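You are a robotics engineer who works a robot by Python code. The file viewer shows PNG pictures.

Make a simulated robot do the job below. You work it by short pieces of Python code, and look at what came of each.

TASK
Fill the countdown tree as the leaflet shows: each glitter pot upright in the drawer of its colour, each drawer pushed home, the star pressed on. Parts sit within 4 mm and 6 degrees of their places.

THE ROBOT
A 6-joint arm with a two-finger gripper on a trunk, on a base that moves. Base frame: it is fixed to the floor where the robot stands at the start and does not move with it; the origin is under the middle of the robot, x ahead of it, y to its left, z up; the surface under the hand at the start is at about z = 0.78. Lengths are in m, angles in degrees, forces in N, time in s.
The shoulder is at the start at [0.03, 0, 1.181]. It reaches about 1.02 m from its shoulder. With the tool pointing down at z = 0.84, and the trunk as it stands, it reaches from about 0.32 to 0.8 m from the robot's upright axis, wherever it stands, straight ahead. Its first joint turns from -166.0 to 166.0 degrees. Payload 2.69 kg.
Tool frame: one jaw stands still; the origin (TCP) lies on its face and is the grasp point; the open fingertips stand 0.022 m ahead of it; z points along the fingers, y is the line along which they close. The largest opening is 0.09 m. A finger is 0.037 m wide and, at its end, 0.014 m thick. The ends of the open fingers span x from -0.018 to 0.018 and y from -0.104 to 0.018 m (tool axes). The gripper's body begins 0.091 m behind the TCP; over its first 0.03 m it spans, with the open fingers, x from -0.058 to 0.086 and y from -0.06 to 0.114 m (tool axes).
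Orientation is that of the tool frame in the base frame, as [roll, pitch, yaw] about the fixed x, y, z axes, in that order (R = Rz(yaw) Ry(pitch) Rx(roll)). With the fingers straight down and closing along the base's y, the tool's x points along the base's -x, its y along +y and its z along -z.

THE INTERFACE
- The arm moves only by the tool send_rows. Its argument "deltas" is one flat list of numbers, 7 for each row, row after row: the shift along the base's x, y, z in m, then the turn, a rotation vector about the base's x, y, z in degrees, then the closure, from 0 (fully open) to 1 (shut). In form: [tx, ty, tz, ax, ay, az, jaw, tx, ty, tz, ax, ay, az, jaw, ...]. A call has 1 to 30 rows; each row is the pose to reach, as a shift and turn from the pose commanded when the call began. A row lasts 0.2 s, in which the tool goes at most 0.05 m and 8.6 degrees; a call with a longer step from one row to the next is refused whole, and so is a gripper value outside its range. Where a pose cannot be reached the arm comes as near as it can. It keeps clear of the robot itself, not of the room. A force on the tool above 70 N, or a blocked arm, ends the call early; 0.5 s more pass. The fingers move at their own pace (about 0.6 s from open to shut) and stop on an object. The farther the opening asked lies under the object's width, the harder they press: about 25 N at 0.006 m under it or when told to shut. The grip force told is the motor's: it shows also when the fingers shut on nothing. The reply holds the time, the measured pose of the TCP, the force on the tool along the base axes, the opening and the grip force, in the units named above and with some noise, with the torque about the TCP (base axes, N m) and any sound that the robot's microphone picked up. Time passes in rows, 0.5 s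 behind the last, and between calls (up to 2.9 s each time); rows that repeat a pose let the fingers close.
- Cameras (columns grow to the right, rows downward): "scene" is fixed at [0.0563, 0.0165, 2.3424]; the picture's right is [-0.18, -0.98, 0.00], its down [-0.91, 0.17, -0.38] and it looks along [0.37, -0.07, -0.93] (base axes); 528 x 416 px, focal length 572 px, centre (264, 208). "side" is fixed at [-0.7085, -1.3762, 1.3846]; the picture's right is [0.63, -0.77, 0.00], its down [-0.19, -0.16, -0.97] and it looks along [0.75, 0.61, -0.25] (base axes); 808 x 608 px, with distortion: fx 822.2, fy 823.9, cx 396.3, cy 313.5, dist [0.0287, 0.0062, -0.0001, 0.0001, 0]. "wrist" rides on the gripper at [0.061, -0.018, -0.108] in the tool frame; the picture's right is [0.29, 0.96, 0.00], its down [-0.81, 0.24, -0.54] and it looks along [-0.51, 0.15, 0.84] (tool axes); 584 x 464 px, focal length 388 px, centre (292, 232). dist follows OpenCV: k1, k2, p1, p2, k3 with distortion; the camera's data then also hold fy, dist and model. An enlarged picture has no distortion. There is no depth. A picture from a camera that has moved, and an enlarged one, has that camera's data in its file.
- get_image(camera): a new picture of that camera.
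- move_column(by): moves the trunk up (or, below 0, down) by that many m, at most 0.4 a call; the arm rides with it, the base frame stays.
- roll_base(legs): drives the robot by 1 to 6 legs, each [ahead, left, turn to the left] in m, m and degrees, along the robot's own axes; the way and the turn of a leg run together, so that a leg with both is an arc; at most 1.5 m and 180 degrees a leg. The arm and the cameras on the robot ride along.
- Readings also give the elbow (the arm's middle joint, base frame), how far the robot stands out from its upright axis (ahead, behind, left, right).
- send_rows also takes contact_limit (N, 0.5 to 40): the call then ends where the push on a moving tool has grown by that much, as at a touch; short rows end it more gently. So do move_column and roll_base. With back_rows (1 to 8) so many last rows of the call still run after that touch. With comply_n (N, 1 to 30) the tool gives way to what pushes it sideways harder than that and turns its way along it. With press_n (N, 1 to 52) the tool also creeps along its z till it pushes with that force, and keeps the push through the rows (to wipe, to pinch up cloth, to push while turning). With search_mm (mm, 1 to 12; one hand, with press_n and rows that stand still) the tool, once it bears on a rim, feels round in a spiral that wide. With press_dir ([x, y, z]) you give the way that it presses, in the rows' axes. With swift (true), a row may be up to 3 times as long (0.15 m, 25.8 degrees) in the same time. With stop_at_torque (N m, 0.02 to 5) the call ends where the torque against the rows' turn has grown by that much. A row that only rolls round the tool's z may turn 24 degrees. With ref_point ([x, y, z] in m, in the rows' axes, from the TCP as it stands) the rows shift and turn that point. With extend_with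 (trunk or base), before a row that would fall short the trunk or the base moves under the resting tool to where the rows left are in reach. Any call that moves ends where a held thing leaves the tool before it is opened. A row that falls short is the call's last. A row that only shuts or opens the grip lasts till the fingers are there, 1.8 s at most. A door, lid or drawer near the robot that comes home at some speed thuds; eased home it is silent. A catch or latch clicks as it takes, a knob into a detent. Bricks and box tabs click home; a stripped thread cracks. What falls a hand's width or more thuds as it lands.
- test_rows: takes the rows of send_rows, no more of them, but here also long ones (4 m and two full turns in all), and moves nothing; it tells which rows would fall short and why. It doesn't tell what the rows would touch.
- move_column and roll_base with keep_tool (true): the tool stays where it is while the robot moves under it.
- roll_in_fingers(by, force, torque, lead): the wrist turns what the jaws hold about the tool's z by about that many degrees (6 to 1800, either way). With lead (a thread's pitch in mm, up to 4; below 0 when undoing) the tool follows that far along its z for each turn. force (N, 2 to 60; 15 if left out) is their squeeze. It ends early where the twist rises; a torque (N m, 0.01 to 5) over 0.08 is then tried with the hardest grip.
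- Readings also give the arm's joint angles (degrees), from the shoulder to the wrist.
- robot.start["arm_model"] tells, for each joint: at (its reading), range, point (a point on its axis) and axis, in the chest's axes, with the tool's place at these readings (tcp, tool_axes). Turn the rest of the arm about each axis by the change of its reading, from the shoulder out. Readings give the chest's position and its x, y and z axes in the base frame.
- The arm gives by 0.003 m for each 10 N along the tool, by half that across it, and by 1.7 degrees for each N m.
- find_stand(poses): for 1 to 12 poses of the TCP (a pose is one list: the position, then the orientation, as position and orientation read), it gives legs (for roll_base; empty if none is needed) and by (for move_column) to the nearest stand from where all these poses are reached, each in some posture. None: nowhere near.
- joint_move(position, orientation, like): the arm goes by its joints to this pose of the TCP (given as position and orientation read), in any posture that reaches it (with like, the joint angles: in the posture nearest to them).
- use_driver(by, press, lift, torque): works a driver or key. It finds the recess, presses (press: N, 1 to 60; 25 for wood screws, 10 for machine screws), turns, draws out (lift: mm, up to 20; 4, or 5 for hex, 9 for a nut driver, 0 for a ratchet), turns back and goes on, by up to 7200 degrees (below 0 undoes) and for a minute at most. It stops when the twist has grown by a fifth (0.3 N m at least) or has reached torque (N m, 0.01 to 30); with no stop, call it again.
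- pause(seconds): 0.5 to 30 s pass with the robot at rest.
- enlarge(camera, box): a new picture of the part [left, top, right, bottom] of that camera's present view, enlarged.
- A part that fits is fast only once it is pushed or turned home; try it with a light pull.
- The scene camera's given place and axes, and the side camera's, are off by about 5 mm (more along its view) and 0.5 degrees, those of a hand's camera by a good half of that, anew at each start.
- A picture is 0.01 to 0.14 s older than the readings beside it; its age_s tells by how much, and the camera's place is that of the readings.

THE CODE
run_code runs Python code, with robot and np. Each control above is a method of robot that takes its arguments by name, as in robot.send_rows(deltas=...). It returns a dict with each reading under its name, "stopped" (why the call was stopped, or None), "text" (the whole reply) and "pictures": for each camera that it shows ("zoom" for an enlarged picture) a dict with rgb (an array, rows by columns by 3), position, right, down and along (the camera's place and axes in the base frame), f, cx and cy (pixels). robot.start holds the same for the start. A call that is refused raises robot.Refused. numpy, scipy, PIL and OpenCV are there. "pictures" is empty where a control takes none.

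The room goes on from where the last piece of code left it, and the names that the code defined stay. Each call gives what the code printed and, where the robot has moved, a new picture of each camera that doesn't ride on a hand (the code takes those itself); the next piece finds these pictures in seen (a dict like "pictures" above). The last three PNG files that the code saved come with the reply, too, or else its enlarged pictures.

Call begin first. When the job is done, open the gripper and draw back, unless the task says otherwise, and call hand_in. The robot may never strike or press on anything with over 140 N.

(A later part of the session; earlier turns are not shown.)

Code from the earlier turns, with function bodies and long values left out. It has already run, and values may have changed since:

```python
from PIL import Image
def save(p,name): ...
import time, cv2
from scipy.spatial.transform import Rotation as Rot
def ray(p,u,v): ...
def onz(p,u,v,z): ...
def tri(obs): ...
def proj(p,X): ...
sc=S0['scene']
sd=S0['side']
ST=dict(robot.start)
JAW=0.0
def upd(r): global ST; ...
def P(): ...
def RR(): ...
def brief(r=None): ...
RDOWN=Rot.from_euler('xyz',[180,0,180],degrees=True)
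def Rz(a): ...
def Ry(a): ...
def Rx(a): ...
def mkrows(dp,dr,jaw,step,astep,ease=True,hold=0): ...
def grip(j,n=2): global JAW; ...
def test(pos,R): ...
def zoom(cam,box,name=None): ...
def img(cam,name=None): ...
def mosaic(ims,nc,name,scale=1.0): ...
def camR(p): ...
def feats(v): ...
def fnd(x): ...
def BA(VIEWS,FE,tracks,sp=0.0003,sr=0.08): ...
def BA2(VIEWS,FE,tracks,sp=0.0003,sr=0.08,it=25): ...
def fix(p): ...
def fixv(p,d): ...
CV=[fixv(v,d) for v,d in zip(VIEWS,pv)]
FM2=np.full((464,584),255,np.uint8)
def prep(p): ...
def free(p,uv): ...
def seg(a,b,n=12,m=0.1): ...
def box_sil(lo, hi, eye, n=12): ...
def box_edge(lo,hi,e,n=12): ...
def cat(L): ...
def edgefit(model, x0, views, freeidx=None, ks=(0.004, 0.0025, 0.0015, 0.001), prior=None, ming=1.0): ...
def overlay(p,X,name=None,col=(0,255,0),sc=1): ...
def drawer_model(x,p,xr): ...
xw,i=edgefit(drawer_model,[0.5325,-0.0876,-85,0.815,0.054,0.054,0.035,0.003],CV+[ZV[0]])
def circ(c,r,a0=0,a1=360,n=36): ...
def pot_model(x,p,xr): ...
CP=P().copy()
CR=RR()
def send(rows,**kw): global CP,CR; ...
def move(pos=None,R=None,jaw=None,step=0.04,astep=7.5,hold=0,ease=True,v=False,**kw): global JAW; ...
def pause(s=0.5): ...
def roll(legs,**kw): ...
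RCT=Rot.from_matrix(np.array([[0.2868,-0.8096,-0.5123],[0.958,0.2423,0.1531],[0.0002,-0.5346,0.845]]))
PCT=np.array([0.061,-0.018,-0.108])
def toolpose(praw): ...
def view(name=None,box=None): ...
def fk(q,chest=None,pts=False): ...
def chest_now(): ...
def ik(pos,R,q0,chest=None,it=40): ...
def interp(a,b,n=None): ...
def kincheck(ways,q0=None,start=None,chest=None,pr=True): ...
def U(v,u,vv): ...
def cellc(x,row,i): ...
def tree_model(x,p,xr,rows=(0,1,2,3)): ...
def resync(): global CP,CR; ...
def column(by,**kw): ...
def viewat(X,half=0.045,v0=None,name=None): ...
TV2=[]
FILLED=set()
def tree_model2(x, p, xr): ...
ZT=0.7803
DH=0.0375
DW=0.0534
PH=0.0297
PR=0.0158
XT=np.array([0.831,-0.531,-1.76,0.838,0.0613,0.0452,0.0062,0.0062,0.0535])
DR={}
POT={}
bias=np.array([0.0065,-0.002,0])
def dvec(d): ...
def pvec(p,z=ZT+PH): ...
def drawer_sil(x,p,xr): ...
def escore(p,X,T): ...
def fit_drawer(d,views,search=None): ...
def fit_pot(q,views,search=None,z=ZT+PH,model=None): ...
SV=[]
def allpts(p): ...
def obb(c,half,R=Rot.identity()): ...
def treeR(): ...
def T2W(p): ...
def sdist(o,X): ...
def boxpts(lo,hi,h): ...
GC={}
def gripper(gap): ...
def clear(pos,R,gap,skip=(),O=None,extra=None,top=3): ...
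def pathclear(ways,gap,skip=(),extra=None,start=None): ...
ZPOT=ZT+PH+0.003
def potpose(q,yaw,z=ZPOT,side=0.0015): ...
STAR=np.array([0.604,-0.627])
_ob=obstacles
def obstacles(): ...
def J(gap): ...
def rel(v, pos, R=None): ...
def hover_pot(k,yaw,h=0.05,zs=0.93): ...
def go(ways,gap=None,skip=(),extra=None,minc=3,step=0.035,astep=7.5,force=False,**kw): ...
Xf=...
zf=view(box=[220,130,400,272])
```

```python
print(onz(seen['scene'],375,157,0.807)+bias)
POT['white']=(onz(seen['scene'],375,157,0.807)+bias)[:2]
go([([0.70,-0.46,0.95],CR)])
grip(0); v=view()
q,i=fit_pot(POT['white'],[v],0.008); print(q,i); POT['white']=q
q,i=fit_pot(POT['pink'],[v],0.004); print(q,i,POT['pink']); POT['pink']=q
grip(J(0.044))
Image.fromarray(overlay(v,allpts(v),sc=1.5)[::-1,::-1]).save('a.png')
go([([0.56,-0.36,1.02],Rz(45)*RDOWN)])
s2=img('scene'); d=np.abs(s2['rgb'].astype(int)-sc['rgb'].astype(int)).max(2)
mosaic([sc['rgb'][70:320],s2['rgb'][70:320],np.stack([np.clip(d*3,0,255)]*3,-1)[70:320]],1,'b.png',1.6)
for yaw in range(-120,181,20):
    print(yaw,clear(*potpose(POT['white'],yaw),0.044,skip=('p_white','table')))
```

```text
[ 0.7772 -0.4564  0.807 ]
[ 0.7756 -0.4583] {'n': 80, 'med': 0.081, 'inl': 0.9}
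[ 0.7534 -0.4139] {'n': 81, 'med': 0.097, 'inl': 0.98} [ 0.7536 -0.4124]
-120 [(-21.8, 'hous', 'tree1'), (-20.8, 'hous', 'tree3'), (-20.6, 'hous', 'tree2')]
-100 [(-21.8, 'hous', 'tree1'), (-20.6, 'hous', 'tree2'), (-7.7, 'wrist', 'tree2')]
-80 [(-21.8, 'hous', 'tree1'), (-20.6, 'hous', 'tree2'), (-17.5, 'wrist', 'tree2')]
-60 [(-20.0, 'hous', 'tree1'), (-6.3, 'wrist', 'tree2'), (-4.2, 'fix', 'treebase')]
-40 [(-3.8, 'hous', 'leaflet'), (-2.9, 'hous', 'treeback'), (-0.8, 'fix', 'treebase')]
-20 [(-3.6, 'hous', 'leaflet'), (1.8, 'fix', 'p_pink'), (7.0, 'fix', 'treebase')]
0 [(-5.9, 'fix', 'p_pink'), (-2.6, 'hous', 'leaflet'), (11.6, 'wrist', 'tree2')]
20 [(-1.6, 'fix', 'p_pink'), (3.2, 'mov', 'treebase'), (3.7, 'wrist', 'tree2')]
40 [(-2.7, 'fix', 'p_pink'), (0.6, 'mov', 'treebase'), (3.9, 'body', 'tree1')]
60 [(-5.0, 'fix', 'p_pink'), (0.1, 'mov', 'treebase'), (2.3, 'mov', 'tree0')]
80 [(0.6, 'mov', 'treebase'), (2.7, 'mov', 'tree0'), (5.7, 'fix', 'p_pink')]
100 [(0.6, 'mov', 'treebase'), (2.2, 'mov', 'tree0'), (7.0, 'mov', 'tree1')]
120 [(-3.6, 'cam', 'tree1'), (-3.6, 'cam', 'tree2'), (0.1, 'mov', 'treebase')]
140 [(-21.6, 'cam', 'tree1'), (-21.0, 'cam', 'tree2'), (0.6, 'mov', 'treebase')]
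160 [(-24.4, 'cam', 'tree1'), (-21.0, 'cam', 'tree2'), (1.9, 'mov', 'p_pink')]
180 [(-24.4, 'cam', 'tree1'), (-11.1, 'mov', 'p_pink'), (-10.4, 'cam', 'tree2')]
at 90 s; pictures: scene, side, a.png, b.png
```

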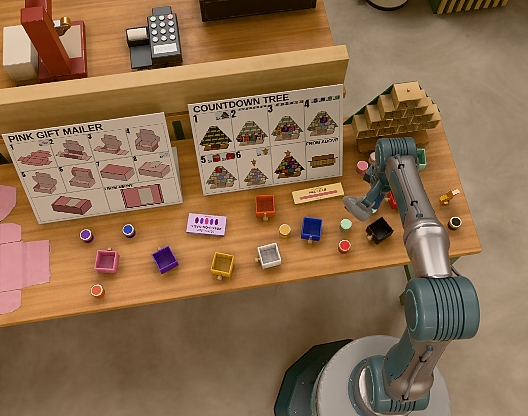

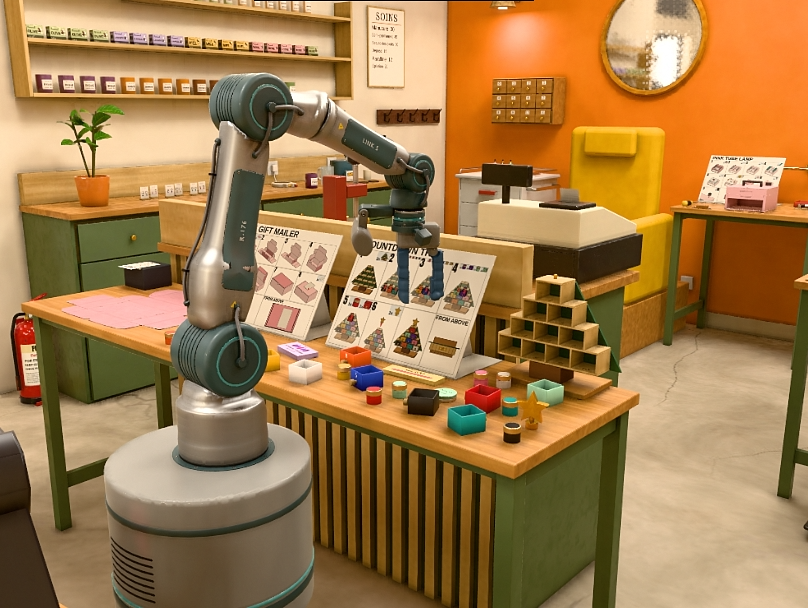

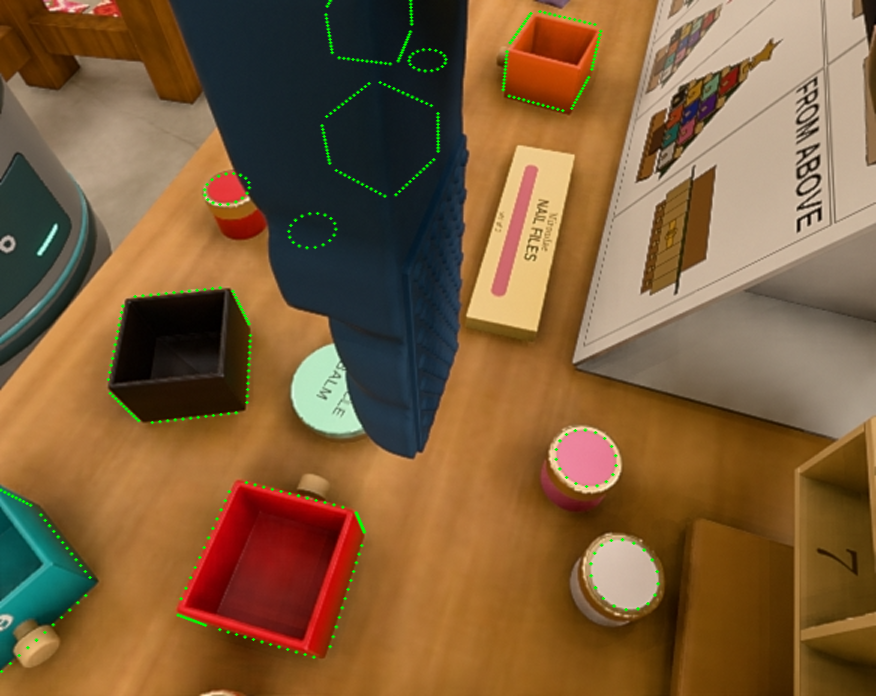

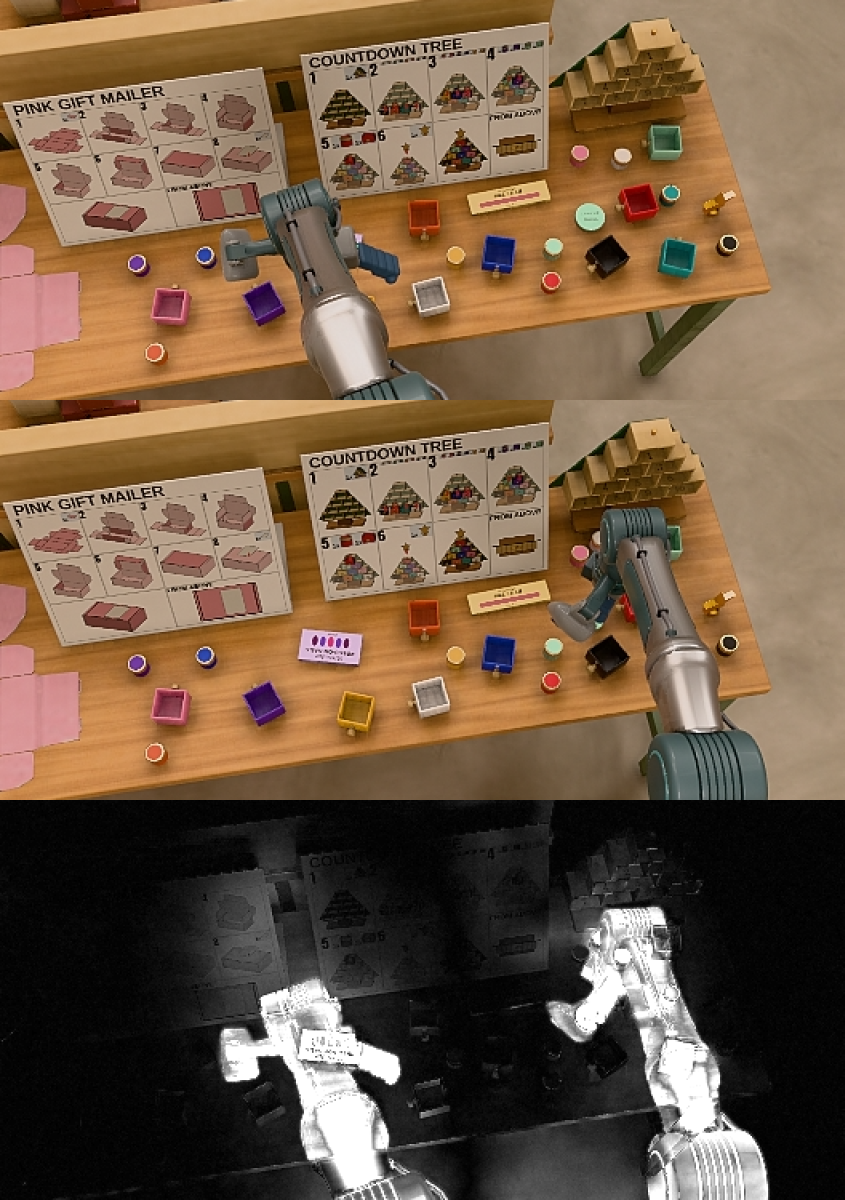

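```python
print(tri([U(TV2[1],659-584,285),U(v,696/1.5,520/1.5),U(TV2[0],180,328),U(TV2[2],268,820-464)]))
print(tri([U(TV2[1],990-584,385),U(TV2[0],521,436),U(TV2[3],1053-584,930-464)][:2]))
def cylpts(r,z0,z1,h):
    a=np.arange(0,2*np.pi,h/r); return np.array([[r*np.cos(t),r*np.sin(t),z] for t in a for z in np.linspace(z0,z1,8)])
_gr=gripper
def gripper(gap):
    G=dict(_gr(gap)); G['wrist']=WR; return G
WR=np.vstack([cylpts(0.038,-0.185,-0.14,0.015),cylpts(0.05,-0.29,-0.185,0.015)])
for yaw in (80,85,90,95,100):
    print(yaw,clear(*potpose(POT['white'],yaw),0.038,skip=('p_white','table'),top=5))
```

```text
(array([ 0.8098, -0.4228,  0.798 ]), [0.0035, 0.0038, 0.0012, 0.0073])
(array([ 0.805 , -0.6375,  0.7979]), [0.0002, 0.0002])
80 [(0.3, 'mov', 'treebase'), (5.7, 'fix', 'p_pink'), (6.9, 'mov', 'tree0'), (8.8, 'body', 'tree1'), (8.8, 'mov', 'tree1')]
85 [(0.3, 'mov', 'treebase'), (8.1, 'fix', 'p_pink'), (8.1, 'mov', 'tree0'), (10.0, 'mov', 'tree1'), (11.7, 'body', 'tree1')]
90 [(0.3, 'mov', 'treebase'), (8.5, 'mov', 'tree0'), (10.2, 'fix', 'p_pink'), (10.5, 'mov', 'tree1'), (11.9, 'body', 'tree1')]
95 [(0.3, 'mov', 'treebase'), (7.2, 'mov', 'tree0'), (9.2, 'mov', 'tree1'), (9.4, 'body', 'tree1'), (9.4, 'body', 'tree2')]
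100 [(0.3, 'mov', 'treebase'), (6.3, 'mov', 'tree0'), (7.3, 'body', 'tree1'), (7.3, 'body', 'tree2'), (8.2, 'mov', 'tree1')]
at 90 s; pictures: none, as the robot has not moved
```

```python
MK={}
def fmask(gap):
    gap=round(gap,3)
    if gap not in MK:
        m=FM2.copy(); pts=gripper(gap)['mov']; pts=pts[pts[:,2]>-0.06]
        cam=fix({'position':PCT,'right':RCT.as_matrix()[:,0],'down':RCT.as_matrix()[:,1],'along':RCT.as_matrix()[:,2],'f':387.8,'cx':292,'cy':232})
        cv2.fillConvexPoly(m,cv2.convexHull(proj(cam,pts).astype(np.int32)),0); MK[gap]=m
    return MK[gap]
_view=view
def view(name=None,box=None):
    q=_view(name,box); q['mask']=fmask(ST['finger_gap']); return q
def look_pot(k,search=0.005,name='a.png'):
    pause(); v=view(); z=viewat([*POT[k],ZT+PH-0.008],0.03,v)
    q,i=fit_pot(POT[k],[z],search); print('pot',k,q,i,'moved',q-POT[k],'tp-CP',z['tp']-CP,'in tool',z['tR'].inv().apply(np.r_[q,ZT+PH]-z['tp']))
    mosaic([v['rgb'][::-1,::-1],overlay(z,pot_model(pvec(q),z,pvec(q))[0])[::-1,::-1]],2,name)
    if not(i['n']>35 and i['inl']>0.7): raise RuntimeError('pot fit poor')
    POT[k]=q
    return z
p,R=potpose(POT['white'],90)
print(go([([0.72,p[1],0.90],R),(p+[0,0,0.03],R)],gap=0.037,step=0.025))
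z=look_pot('white')
zoom('side',[470,320,570,400],'b.png');
```

```text
(9.2, 'mov', 'tree0')
pot white [ 0.7761 -0.4573] {'n': 82, 'med': 0.097, 'inl': 0.98} moved [0.0005 0.001 ] tp-CP [-0.      0.0004 -0.0007] in tool [-0.0006 -0.0179  0.0322]
at 95 s; pictures: scene, side, a.png, b.png
```

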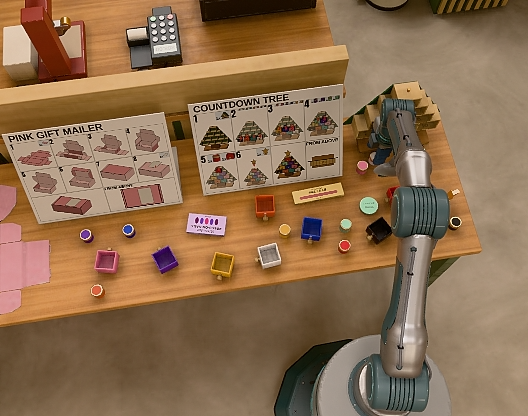

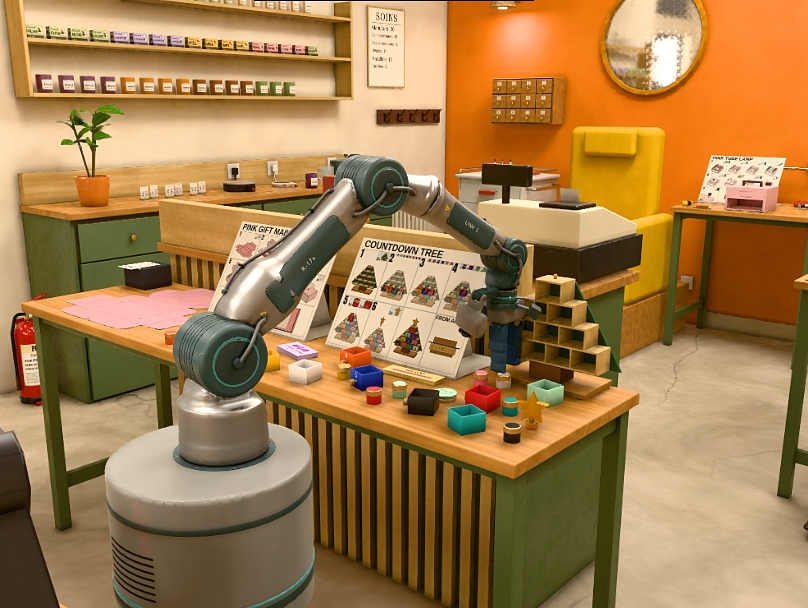

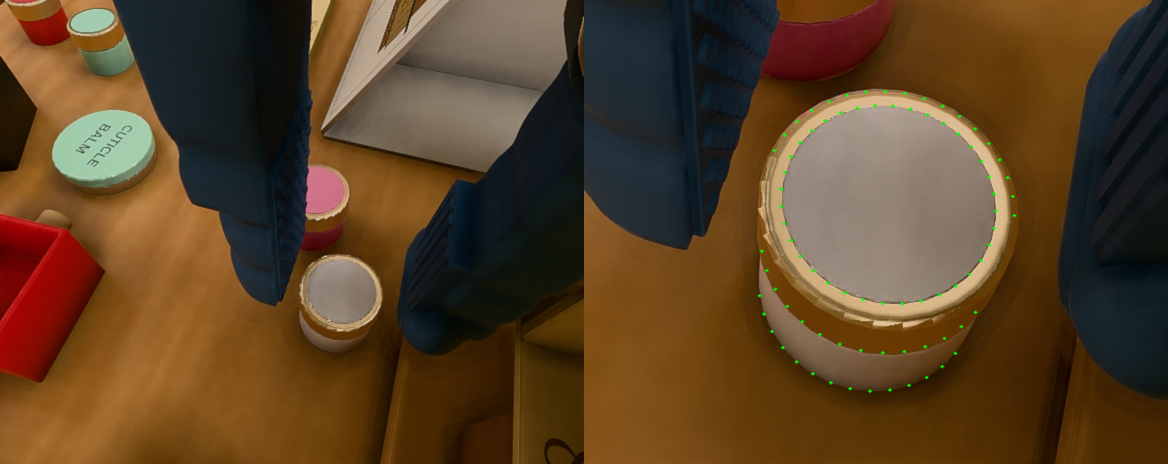

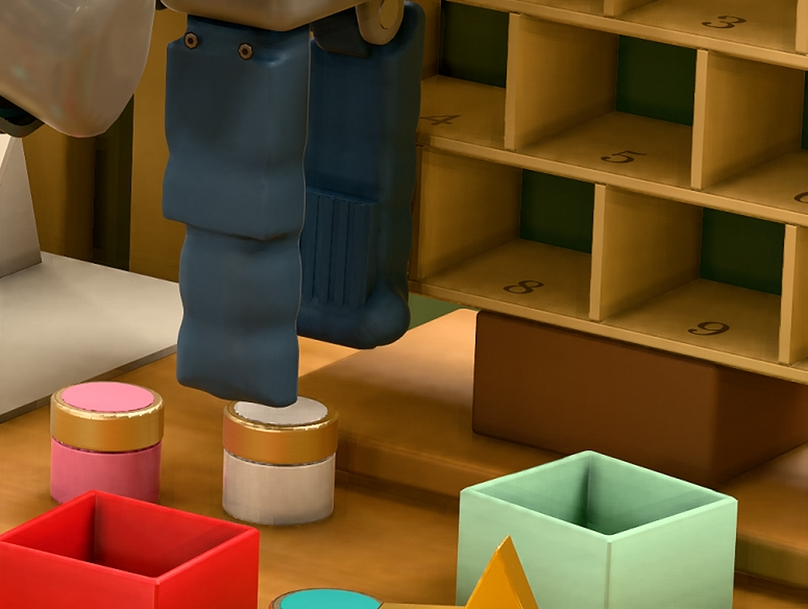

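```python
p,R=potpose(POT['white'],90,side=0.0018)
move(rel(z,p),R,step=0.005,contact_limit=3,v=True)
z=look_pot('white',0.002)
zoom('side',[470,335,550,400],'b.png');
```

```text
t=97.2 p=[0.759, -0.4595, 0.8128] o=[179.9, 0.0, -90.1] F=[-0.3, -0.1, -0.6] M=[0.0, -0.05, 0.01] gap=0.0365 gf=0.0 stop=None
pot white [ 0.7764 -0.4582] {'n': 80, 'med': 0.074, 'inl': 0.97} moved [ 0.0003 -0.0009] tp-CP [ 0.0004 -0.0013 -0.0008] in tool [-0.0007 -0.0175  0.0029]
at 98 s; pictures: scene, side, a.png, b.png
```

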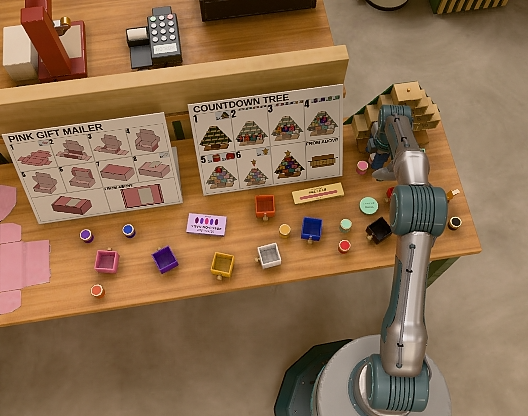

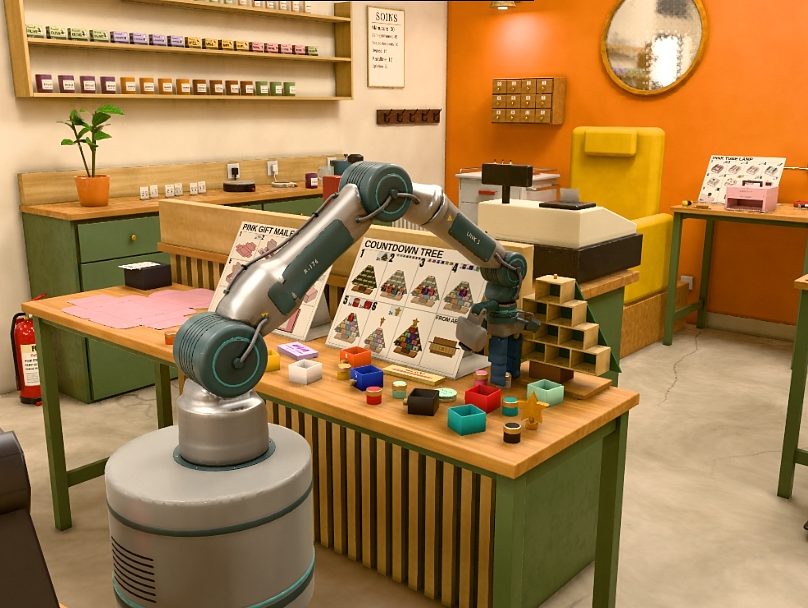

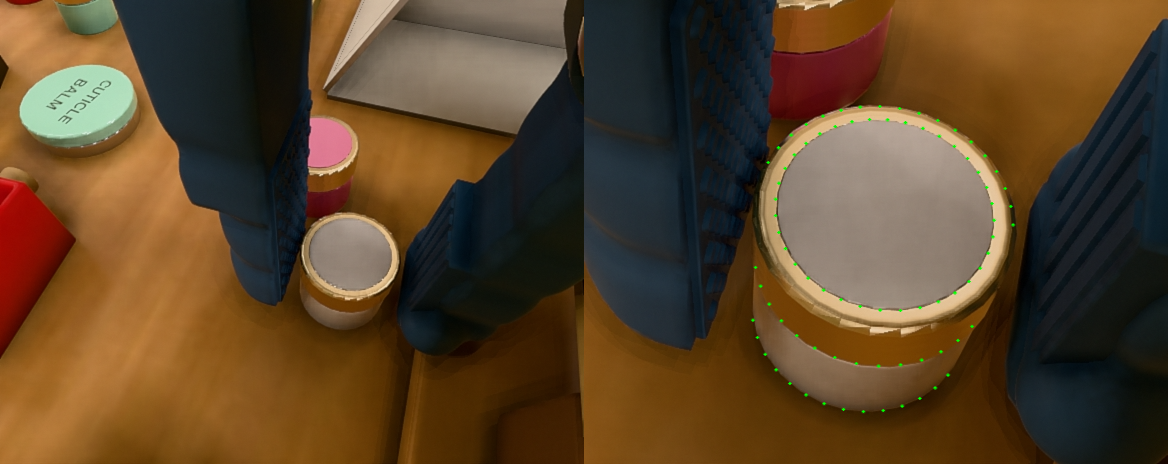

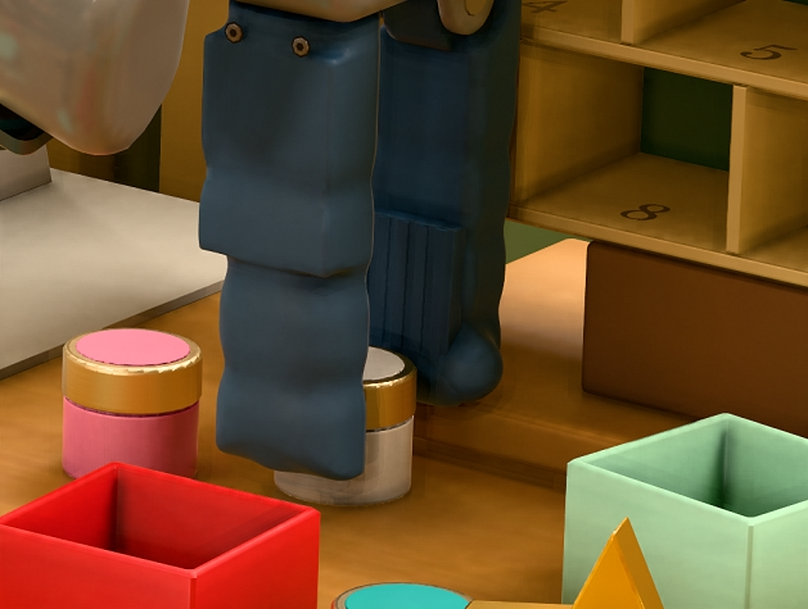

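```python
grip(J(0.033)); print(brief()); grip(J(0.0285),3); print(brief())
def held_pot(name='a.png',x0=None):
    z=view(box=[150,115,310,275])
    # fit in the tool frame: x,y,z of the top, two tilts
    def model(x,p,xr):
        loc=dict(p); Rl=z['tR']*Rot.from_euler('xy',x[3:5],degrees=True)*Rx(180); c=z['tp']+z['tR'].apply(x[:3])
        Rr=z['tR']*Rot.from_euler('xy',xr[3:5],degrees=True)*Rx(180); cr=z['tp']+z['tR'].apply(xr[:3])
        loc['position']=Rr.inv().apply(p['position']-cr); pv_=pvec([0,0],0)
        X,T=pot_model(pv_,loc,pv_); return Rl.apply(X)+c,Rl.apply(T)
    x,i=edgefit(model,[0,-0.0158,0.003,0,0] if x0 is None else x0,[z],ks=(0.0015,0.001,0.0007))
    if name: Image.fromarray(overlay(z,model(x,z,x)[0])[::-1,::-1]).save(name)
    print('held pot',x,i); return x
move(CP+[0,0,0.012],step=0.005,v=True)
hp=held_pot()
zoom('side',[470,330,550,395],'b.png');
```

```text
t=98.4 p=[0.7592, -0.4595, 0.8131] o=[179.8, 0.1, -90.1] F=[0.4, 0.8, 0.2] M=[0.0, 0.01, 0.0] gap=0.0324 gf=0.1 stop=None
t=99.4 p=[0.7594, -0.4593, 0.8129] o=[179.7, 0.2, -90.2] F=[-0.5, 1.2, 1.4] M=[-0.01, -0.01, 0.01] gap=0.0312 gf=11.8 stop=None
t=100.5 p=[0.7587, -0.4591, 0.8252] o=[179.7, 0.2, -90.2] F=[0.5, 0.5, -0.1] M=[0.03, -0.04, 0.02] gap=0.0312 gf=12.2 stop=None
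held pot [-0.0007 -0.0152  0.0028  0.7142  0.1575] {'n': 70, 'med': 0.071, 'inl': 0.99}
at 101 s; pictures: scene, side, a.png, b.png
```

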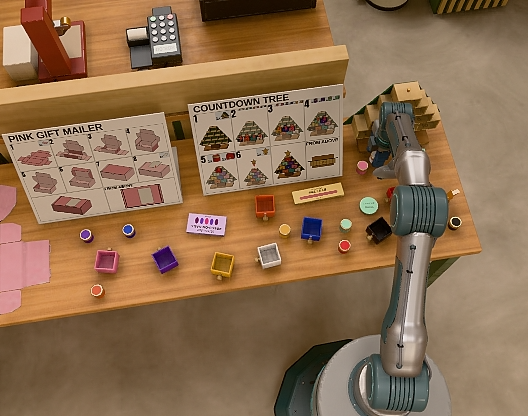

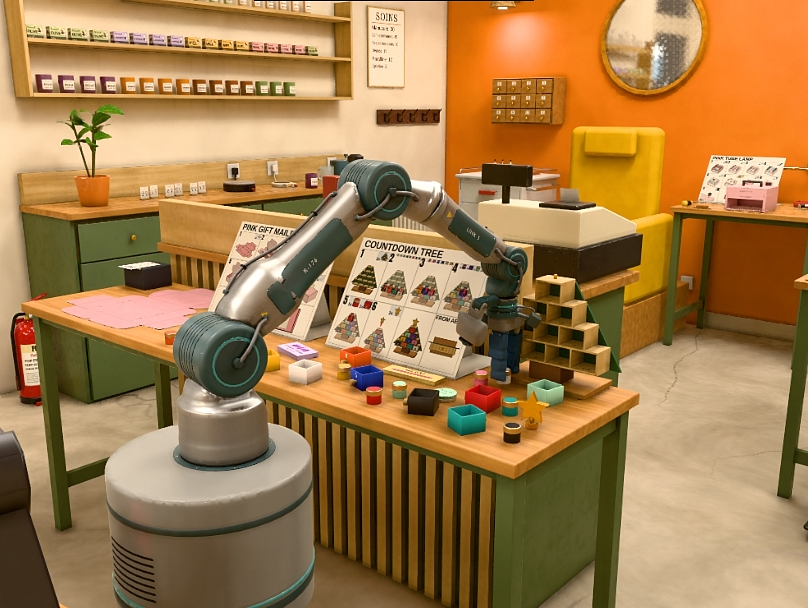

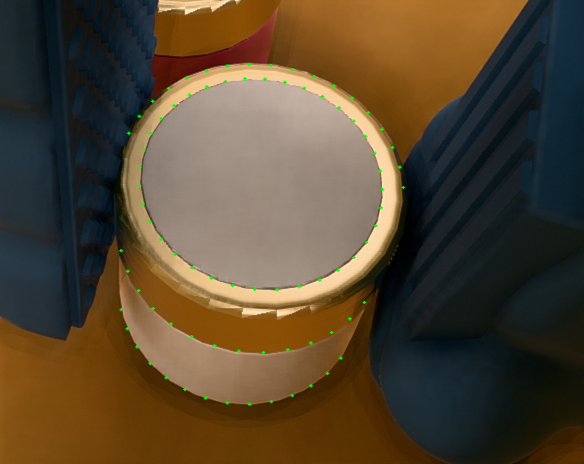

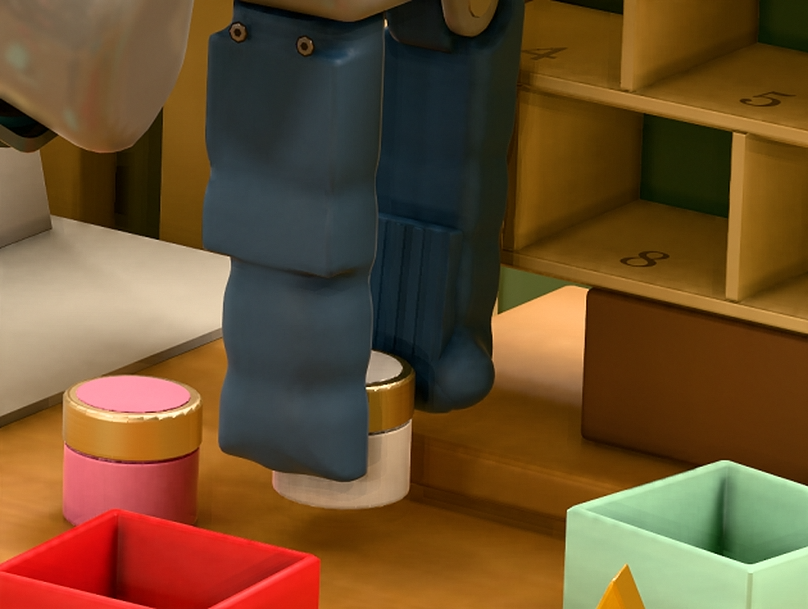

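```python
def heldpot_pts(hp): return cylpts(PR,hp[2],hp[2]+PH,0.005)+[hp[0],hp[1],0]
POT.pop('white')
p,R=potpose([0.715,-0.485],90,side=0)
print(go([(CP+[0,0,0.03],CR),(np.r_[p[:2],CP[2]+0.03],R),(p+[0,0,0.006],R)],extra=heldpot_pts(hp),step=0.02))
pause(); hp=held_pot(None)
grip(J(0.0335),3); print(brief())
z=view(box=[150,115,310,275])
POT['white']=(z['tp']+z['tR'].apply(hp[:3]))[:2]
z=look_pot('white',0.004)
```

```text
(6.2, 'held', 'table')
held pot [-0.0008 -0.0153  0.0031  0.6261  0.3023] {'n': 70, 'med': 0.06, 'inl': 1.0}
t=105.3 p=[0.6967, -0.4868, 0.8176] o=[-179.9, 0.3, -90.0] F=[-0.9, 0.2, -0.9] M=[0.01, -0.01, -0.01] gap=0.0336 gf=0.0 stop=None
pot white [ 0.7144 -0.4852] {'n': 75, 'med': 0.069, 'inl': 1.0} moved [0.001  0.0006] tp-CP [-0.0009 -0.0017 -0.0012] in tool [-0.0014 -0.016   0.0079]
at 106 s; pictures: scene, side, a.png
```

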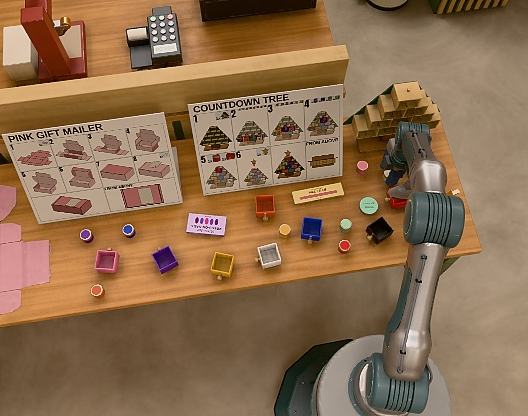

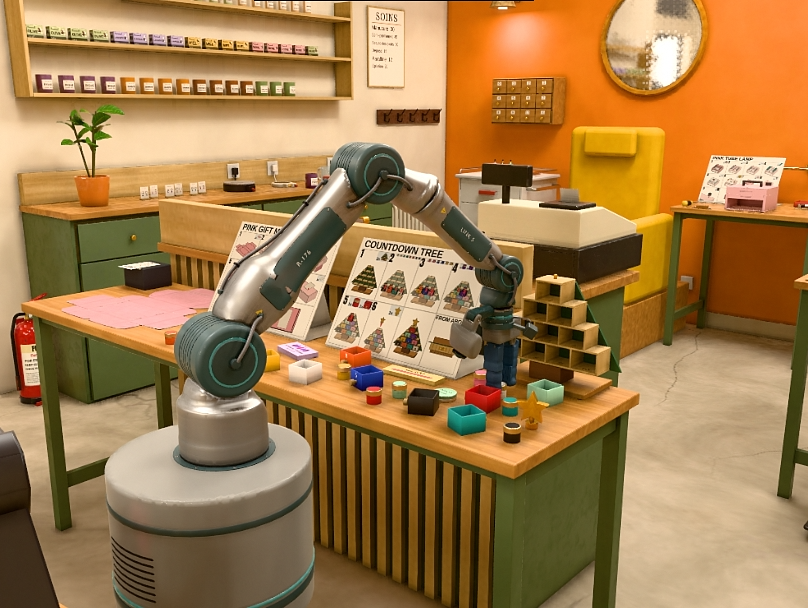

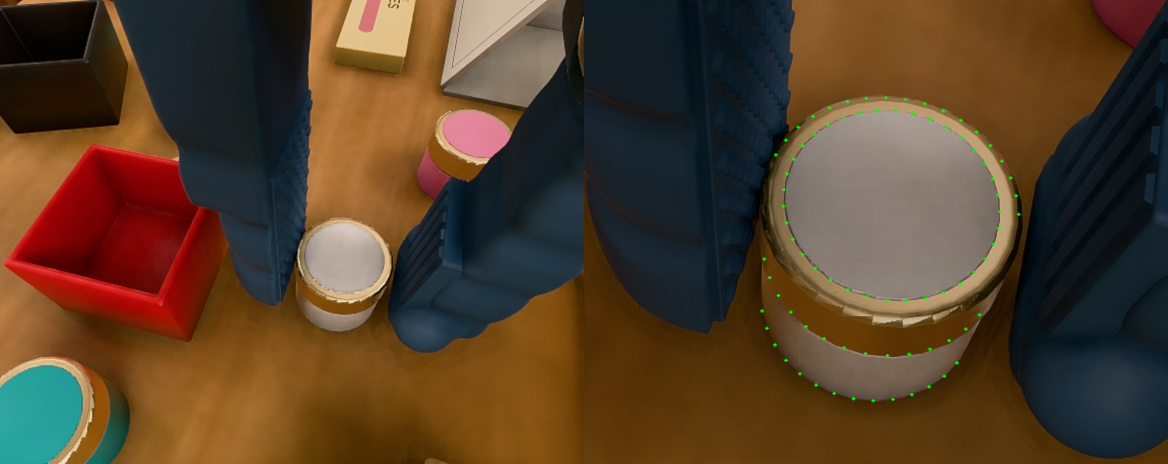

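```python
def grab_pot(k,z,yaw):
    global HP
    p,R=potpose(POT[k],yaw,side=0.0015)
    move(rel(z,p),R,step=0.005,contact_limit=3)
    if ST['stopped']: raise RuntimeError('touched')
    z=look_pot(k,0.003)
    t=z['tR'].inv().apply(np.r_[POT[k],ZT+PH]-z['tp'])
    if abs(t[0])>0.003 or not(-0.0195<t[1]<-0.015) or abs(t[2]-0.003)>0.0012:
        p,R=potpose(POT[k],yaw,side=0.0015); move(rel(z,p),R,step=0.003,contact_limit=3); z=look_pot(k,0.003)
    grip(J(0.0335)) if ST['finger_gap']>0.0368 else None
    grip(J(0.0285),3); print(brief())
    if not(0.0295<ST['finger_gap']<0.033 and ST['grasp_force']>6): raise RuntimeError('grip odd')
    POT.pop(k); move(CP+[0,0,0.012],step=0.005); HP=held_pot(None)
    return HP
def potmask(v):
    m=v['mask'].copy(); w=dict(v); w.update(f=387.8,cx=292,cy=232)
    cv2.fillConvexPoly(m,cv2.convexHull(proj(w,v['tR'].apply(cylpts(PR+0.001,HP[2],HP[2]+PH,0.004)+[HP[0],HP[1],0])+v['tp']).astype(np.int32)),0); v['mask']=m
def look_drawer(k,search=(0.004,5),name='a.png',held=False):
    pause(); v=view(); z=viewat([*DR[k][:2],ZT+DH-0.015],0.05,v)
    if held: potmask(z)
    d,i=fit_drawer(DR[k],[z],search); print('drawer',k,d,i,'moved',d-DR[k],'tp-CP',z['tp']-CP,'in tool',z['tR'].inv().apply(np.r_[d[:2],ZT+DH]-z['tp']))
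    mosaic([v['rgb'][::-1,::-1],overlay(z,drawer_model(dvec(d),z,dvec(d))[0])[::-1,::-1]],2,name)
    if not(i['n']>28 and i['inl']>0.7): raise RuntimeError('drawer fit poor')
    DR[k]=d; return z
ZDROP=ZT+DH+0.0225
def droppose(k,yaw,z=ZDROP):
    R=Rz(yaw)*RDOWN; return np.r_[DR[k][:2],z]-R.apply([HP[0],HP[1]-0.0010,0]),R
def over_drawer(k,yaw,zs=0.90):
    p,R=droppose(k,yaw)
    print(go([(np.r_[CP[:2],max(zs,CP[2])],CR),(np.r_[p[:2],zs],R),(p+[0,0,0.022],R)],extra=heldpot_pts(HP),step=0.03))
    return look_drawer(k,held=True)
grip(J(0.037))
HP=grab_pot('white',z,90)
YAW=DR['white'][2]+90
z=over_drawer('white',YAW)
```

```text
pot white [ 0.7148 -0.4857] {'n': 75, 'med': 0.104, 'inl': 0.96} moved [ 0.0004 -0.0006] tp-CP [-0.     -0.0009 -0.0021] in tool [ 0.0013 -0.0169  0.0021]
t=109.1 p=[0.6976, -0.485, 0.8127] o=[180.0, 0.1, -90.1] F=[1.0, 0.3, 2.2] M=[0.04, -0.01, 0.0] gap=0.0312 gf=11.8 stop=None
held pot [ 0.0008 -0.0153  0.0028  0.318   0.3204] {'n': 70, 'med': 0.055, 'inl': 1.0}
(12.0, 'held', 'd_white')
drawer white [  0.5317  -0.088  -87.5895] {'n': 40, 'med': 0.075, 'inl': 0.85} moved [ 0.0004 -0.0007 -2.3701] tp-CP [-0.0002 -0.0008 -0.0018] in tool [ 0.0002 -0.0161  0.0427]
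at 118 s; pictures: scene, side, a.png
```

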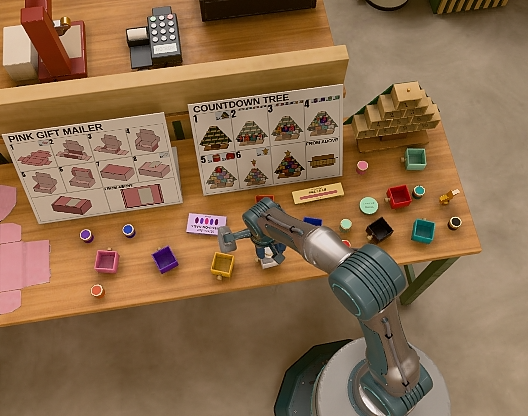

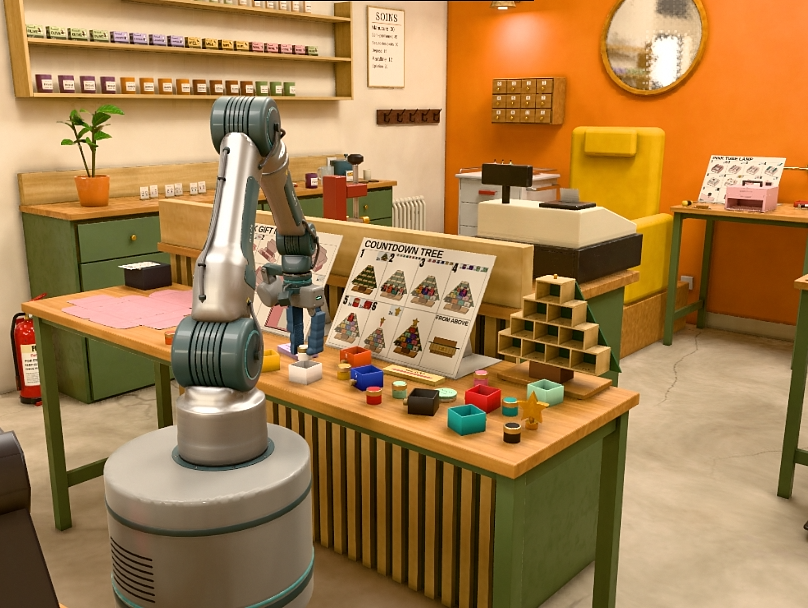

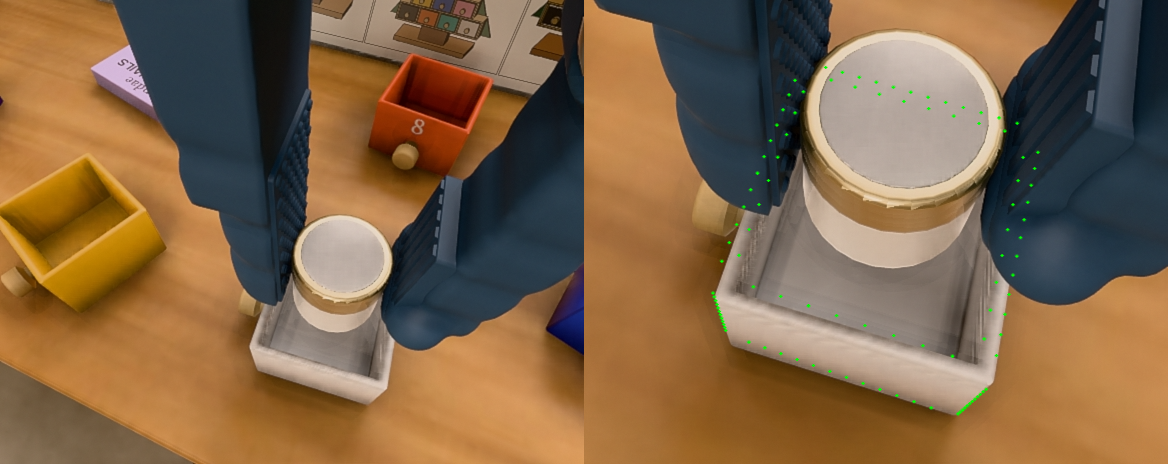

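```python
def drawer_sil(x,p,xr):
    R=Rz(x[2]); c=np.array([x[0],x[1],x[3]])
    lo=np.array([-x[4]/2,-x[5]/2,-x[6]]);hi=np.array([x[4]/2,x[5]/2,0])
    eye=Rz(xr[2]).inv().apply(p['position']-[xr[0],xr[1],xr[3]])
    E=box_sil(np.array([-xr[4]/2,-xr[5]/2,-xr[6]]),np.array([xr[4]/2,xr[5]/2,0]),eye)
    L=[box_edge(lo,hi,e,16 if e[0]<2 else 8) for e in E]
    a=x[4]/2-x[7];b=x[5]/2-x[7]; m=DW/2+0.012
    if eye[1]<-m: L+=[seg([-a,-b,0],[a,-b,0],12)]
    if eye[1]>m: L+=[seg([-a,b,0],[a,b,0],12)]
    if eye[0]<-m: L+=[seg([-a,-b,0],[-a,b,0],12)]
    if eye[0]>m: L+=[seg([a,-b,0],[a,b,0],12)]
    X,T=cat(L); return R.apply(X)+c,R.apply(T)
def fit_drawer(d,views,search=None,fixyaw=False):
    x=dvec(d); best=[]
    if search:
        C=[]
        for da in ([0] if fixyaw else np.arange(-search[1],search[1]+0.1,2.5)):
            y=x.copy(); y[2]+=da; M=[drawer_sil(y,p,y) for p in views]
            for dx in np.arange(-search[0],search[0]+1e-6,0.001):
                for dy in np.arange(-search[0],search[0]+1e-6,0.001):
                    C.append((sum(escore(p,X+[dx,dy,0],T) for p,(X,T) in zip(views,M)),tuple(y+np.r_[dx,dy,np.zeros(6)])))
        starts=[np.array(c[1]) for c in sorted(C)[-3:]]+[x]
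    else: starts=[x]
    for s in starts:
        y,i=edgefit(drawer_sil,s,views,freeidx=[0,1] if fixyaw else [0,1,2],ks=(0.0018,0.0012,0.0008)); best.append((i['n']*i['inl']/(1+np.nan_to_num(i['med'])),tuple(y),tuple(i.items())))
    b=max(best); return np.array(b[1])[:3],dict(b[2])
def look_drawer(k,search=(0.004,5),name='a.png',held=False,fixyaw=False):
    pause(); v=view(); z=viewat([*DR[k][:2],ZT+DH-0.015],0.05,v)
    if held: potmask(z)
    d,i=fit_drawer(DR[k],[z],search,fixyaw); print('drawer',k,d,i,'moved',d-DR[k],'tp-CP',z['tp']-CP,'in tool',z['tR'].inv().apply(np.r_[d[:2],ZT+DH]-z['tp']))
    mosaic([v['rgb'][::-1,::-1],overlay(z,drawer_sil(dvec(d),z,dvec(d))[0])[::-1,::-1]],2,name)
    if not(i['n']>28 and i['inl']>0.7): raise RuntimeError('drawer fit poor')
    DR[k]=d; return z
DR['white']=xw[:3].copy()
z=look_drawer('white',held=True,name='b.png')
p,R=droppose('white',YAW)
move(rel(z,p),R,step=0.005,contact_limit=2.5,v=True)
z=look_drawer('white',(0.002,0),held=True)
c=proj(sd,p)[0]; zoom('side',[c[0]-40,c[1]-25,c[0]+40,c[1]+35],'c.png');
```

```text
drawer white [  0.5306  -0.0872 -85.043 ] {'n': 46, 'med': 0.092, 'inl': 0.87} moved [-0.0006  0.      0.1764] tp-CP [-0.0002 -0.0008 -0.0018] in tool [ 0.0012 -0.0153  0.0427]
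t=120.2 p=[0.5298, -0.0695, 0.8418] o=[-179.8, -0.1, -174.9] F=[-0.2, 0.1, -0.3] M=[0.01, 0.01, 0.01] gap=0.0312 gf=11.5 stop=None
drawer white [  0.5308  -0.0871 -85.3051] {'n': 40, 'med': 0.082, 'inl': 0.78} moved [ 0.0002  0.0001 -0.2621] tp-CP [-0.0003 -0.0008 -0.0017] in tool [ 0.0005 -0.0162  0.0226]
at 121 s; pictures: scene, side, b.png, a.png, c.png
```

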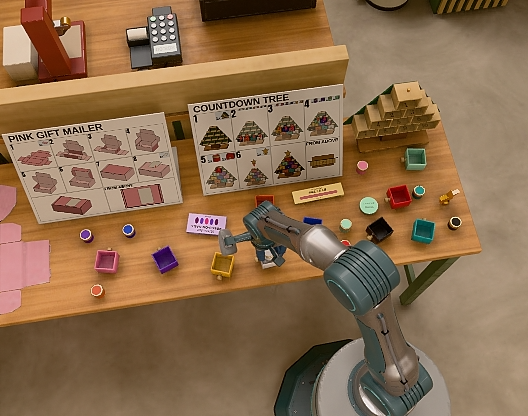

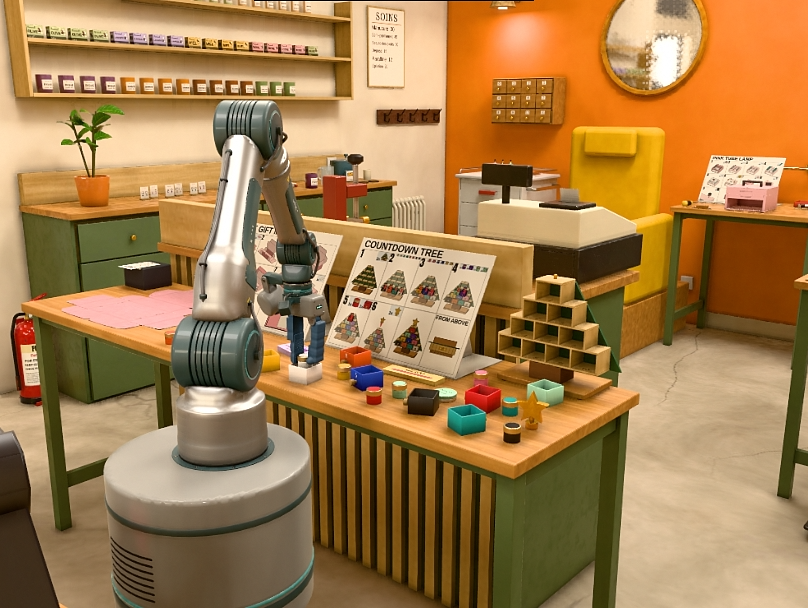

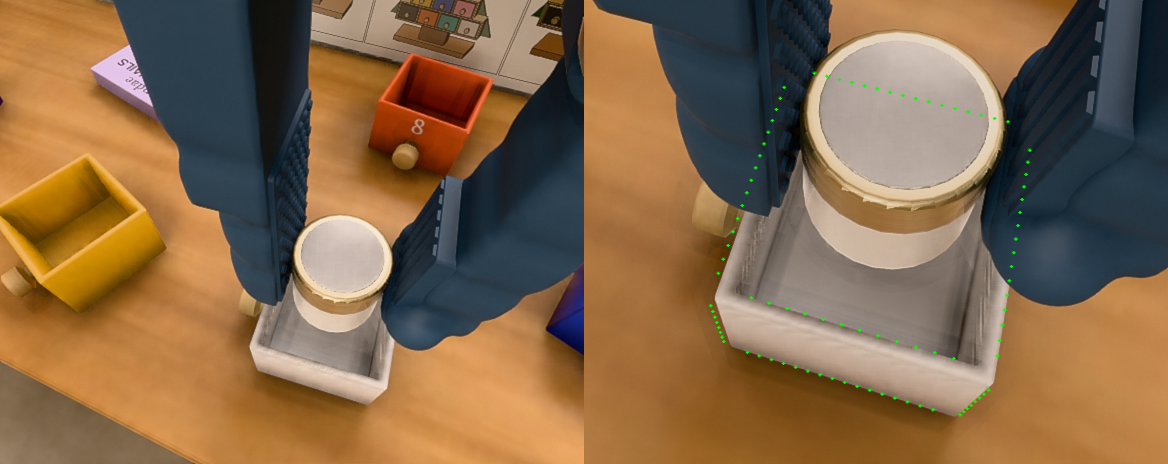

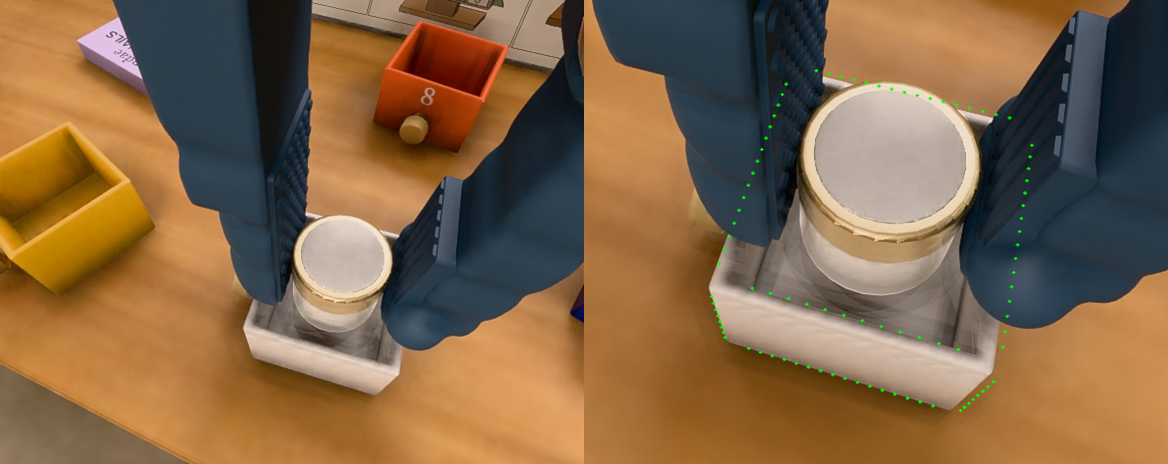

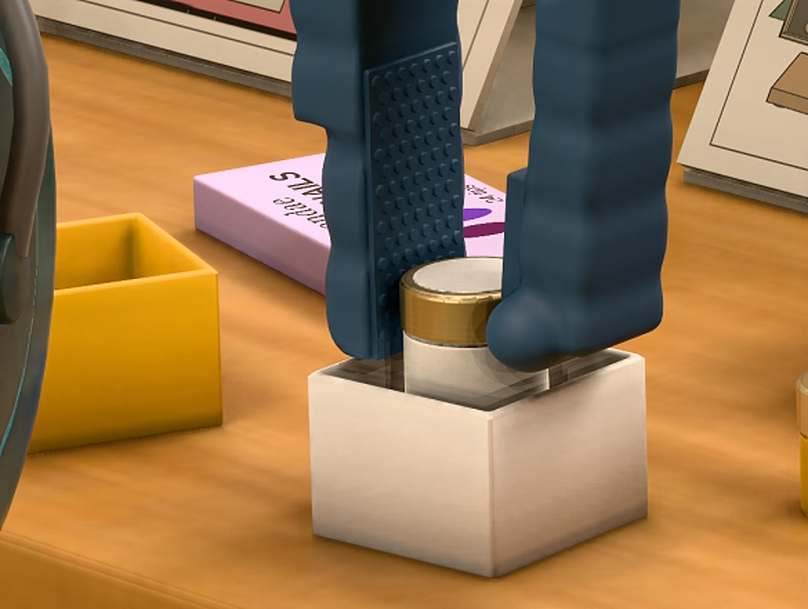

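```python
x,i=edgefit(drawer_sil,dvec(DR['white']),[z],freeidx=[0,1,2,3],ks=(0.002,0.0015,0.001)); print(x,i,z['tp'])
r=move(CP+[0,0,-0.006],step=0.0006,ease=False,contact_limit=1.8,v=True); print(r['text'][:300])
print(CP)
z=look_drawer('white',(0.002,0),held=True)
zoom('side',[c[0]-40,c[1]-25,c[0]+40,c[1]+35],'c.png');
```

```text
[  0.5319  -0.0861 -85.0075   0.8121   0.0534   0.0534   0.0375   0.0027] {'n': 49, 'med': 0.134, 'inl': 0.9} [ 0.5299 -0.0709  0.8404]
STOP: stopped in row 6: the force on the tool changed by as much as was asked; the commanded pose now lies on the row's line, as far along as the tool got
t=122.4 p=[0.5297, -0.0711, 0.8396] o=[-179.8, -0.1, -174.9] F=[0.1, 0.6, 0.4] M=[0.0, 0.04, 0.03] gap=0.0312 gf=11.2 stop=stopped in row 6: the force on the tool changed by as much as was asked; the commanded pose now lies on the row's line, as far along as the tool got
clock: 122.4
position: [0.5297, -0.0711, 0.8396]
orientation: [-179.8, -0.1, -174.9]
force: [0.1, 0.6, 0.4]
moment: [0.0, 0.04, 0.03]
finger_gap: 0.0312
grasp_force: 11.2
joint angles: [-29.6, 23.0, 0.0, 116.5, -0.2, 40.4, 24.9]
elbow: [0.2898, -0.2084, 1.336]
joints allow a turn about the tool's z 
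[ 0.5304 -0.072   0.8388]
drawer white [  0.531   -0.0881 -85.3959] {'n': 39, 'med': 0.077, 'inl': 0.77} moved [ 0.0002 -0.0011 -0.0908] tp-CP [ 0.0001 -0.      0.    ] in tool [ 0.0009 -0.0161  0.0211]
at 123 s; pictures: scene, side, a.png, c.png
```

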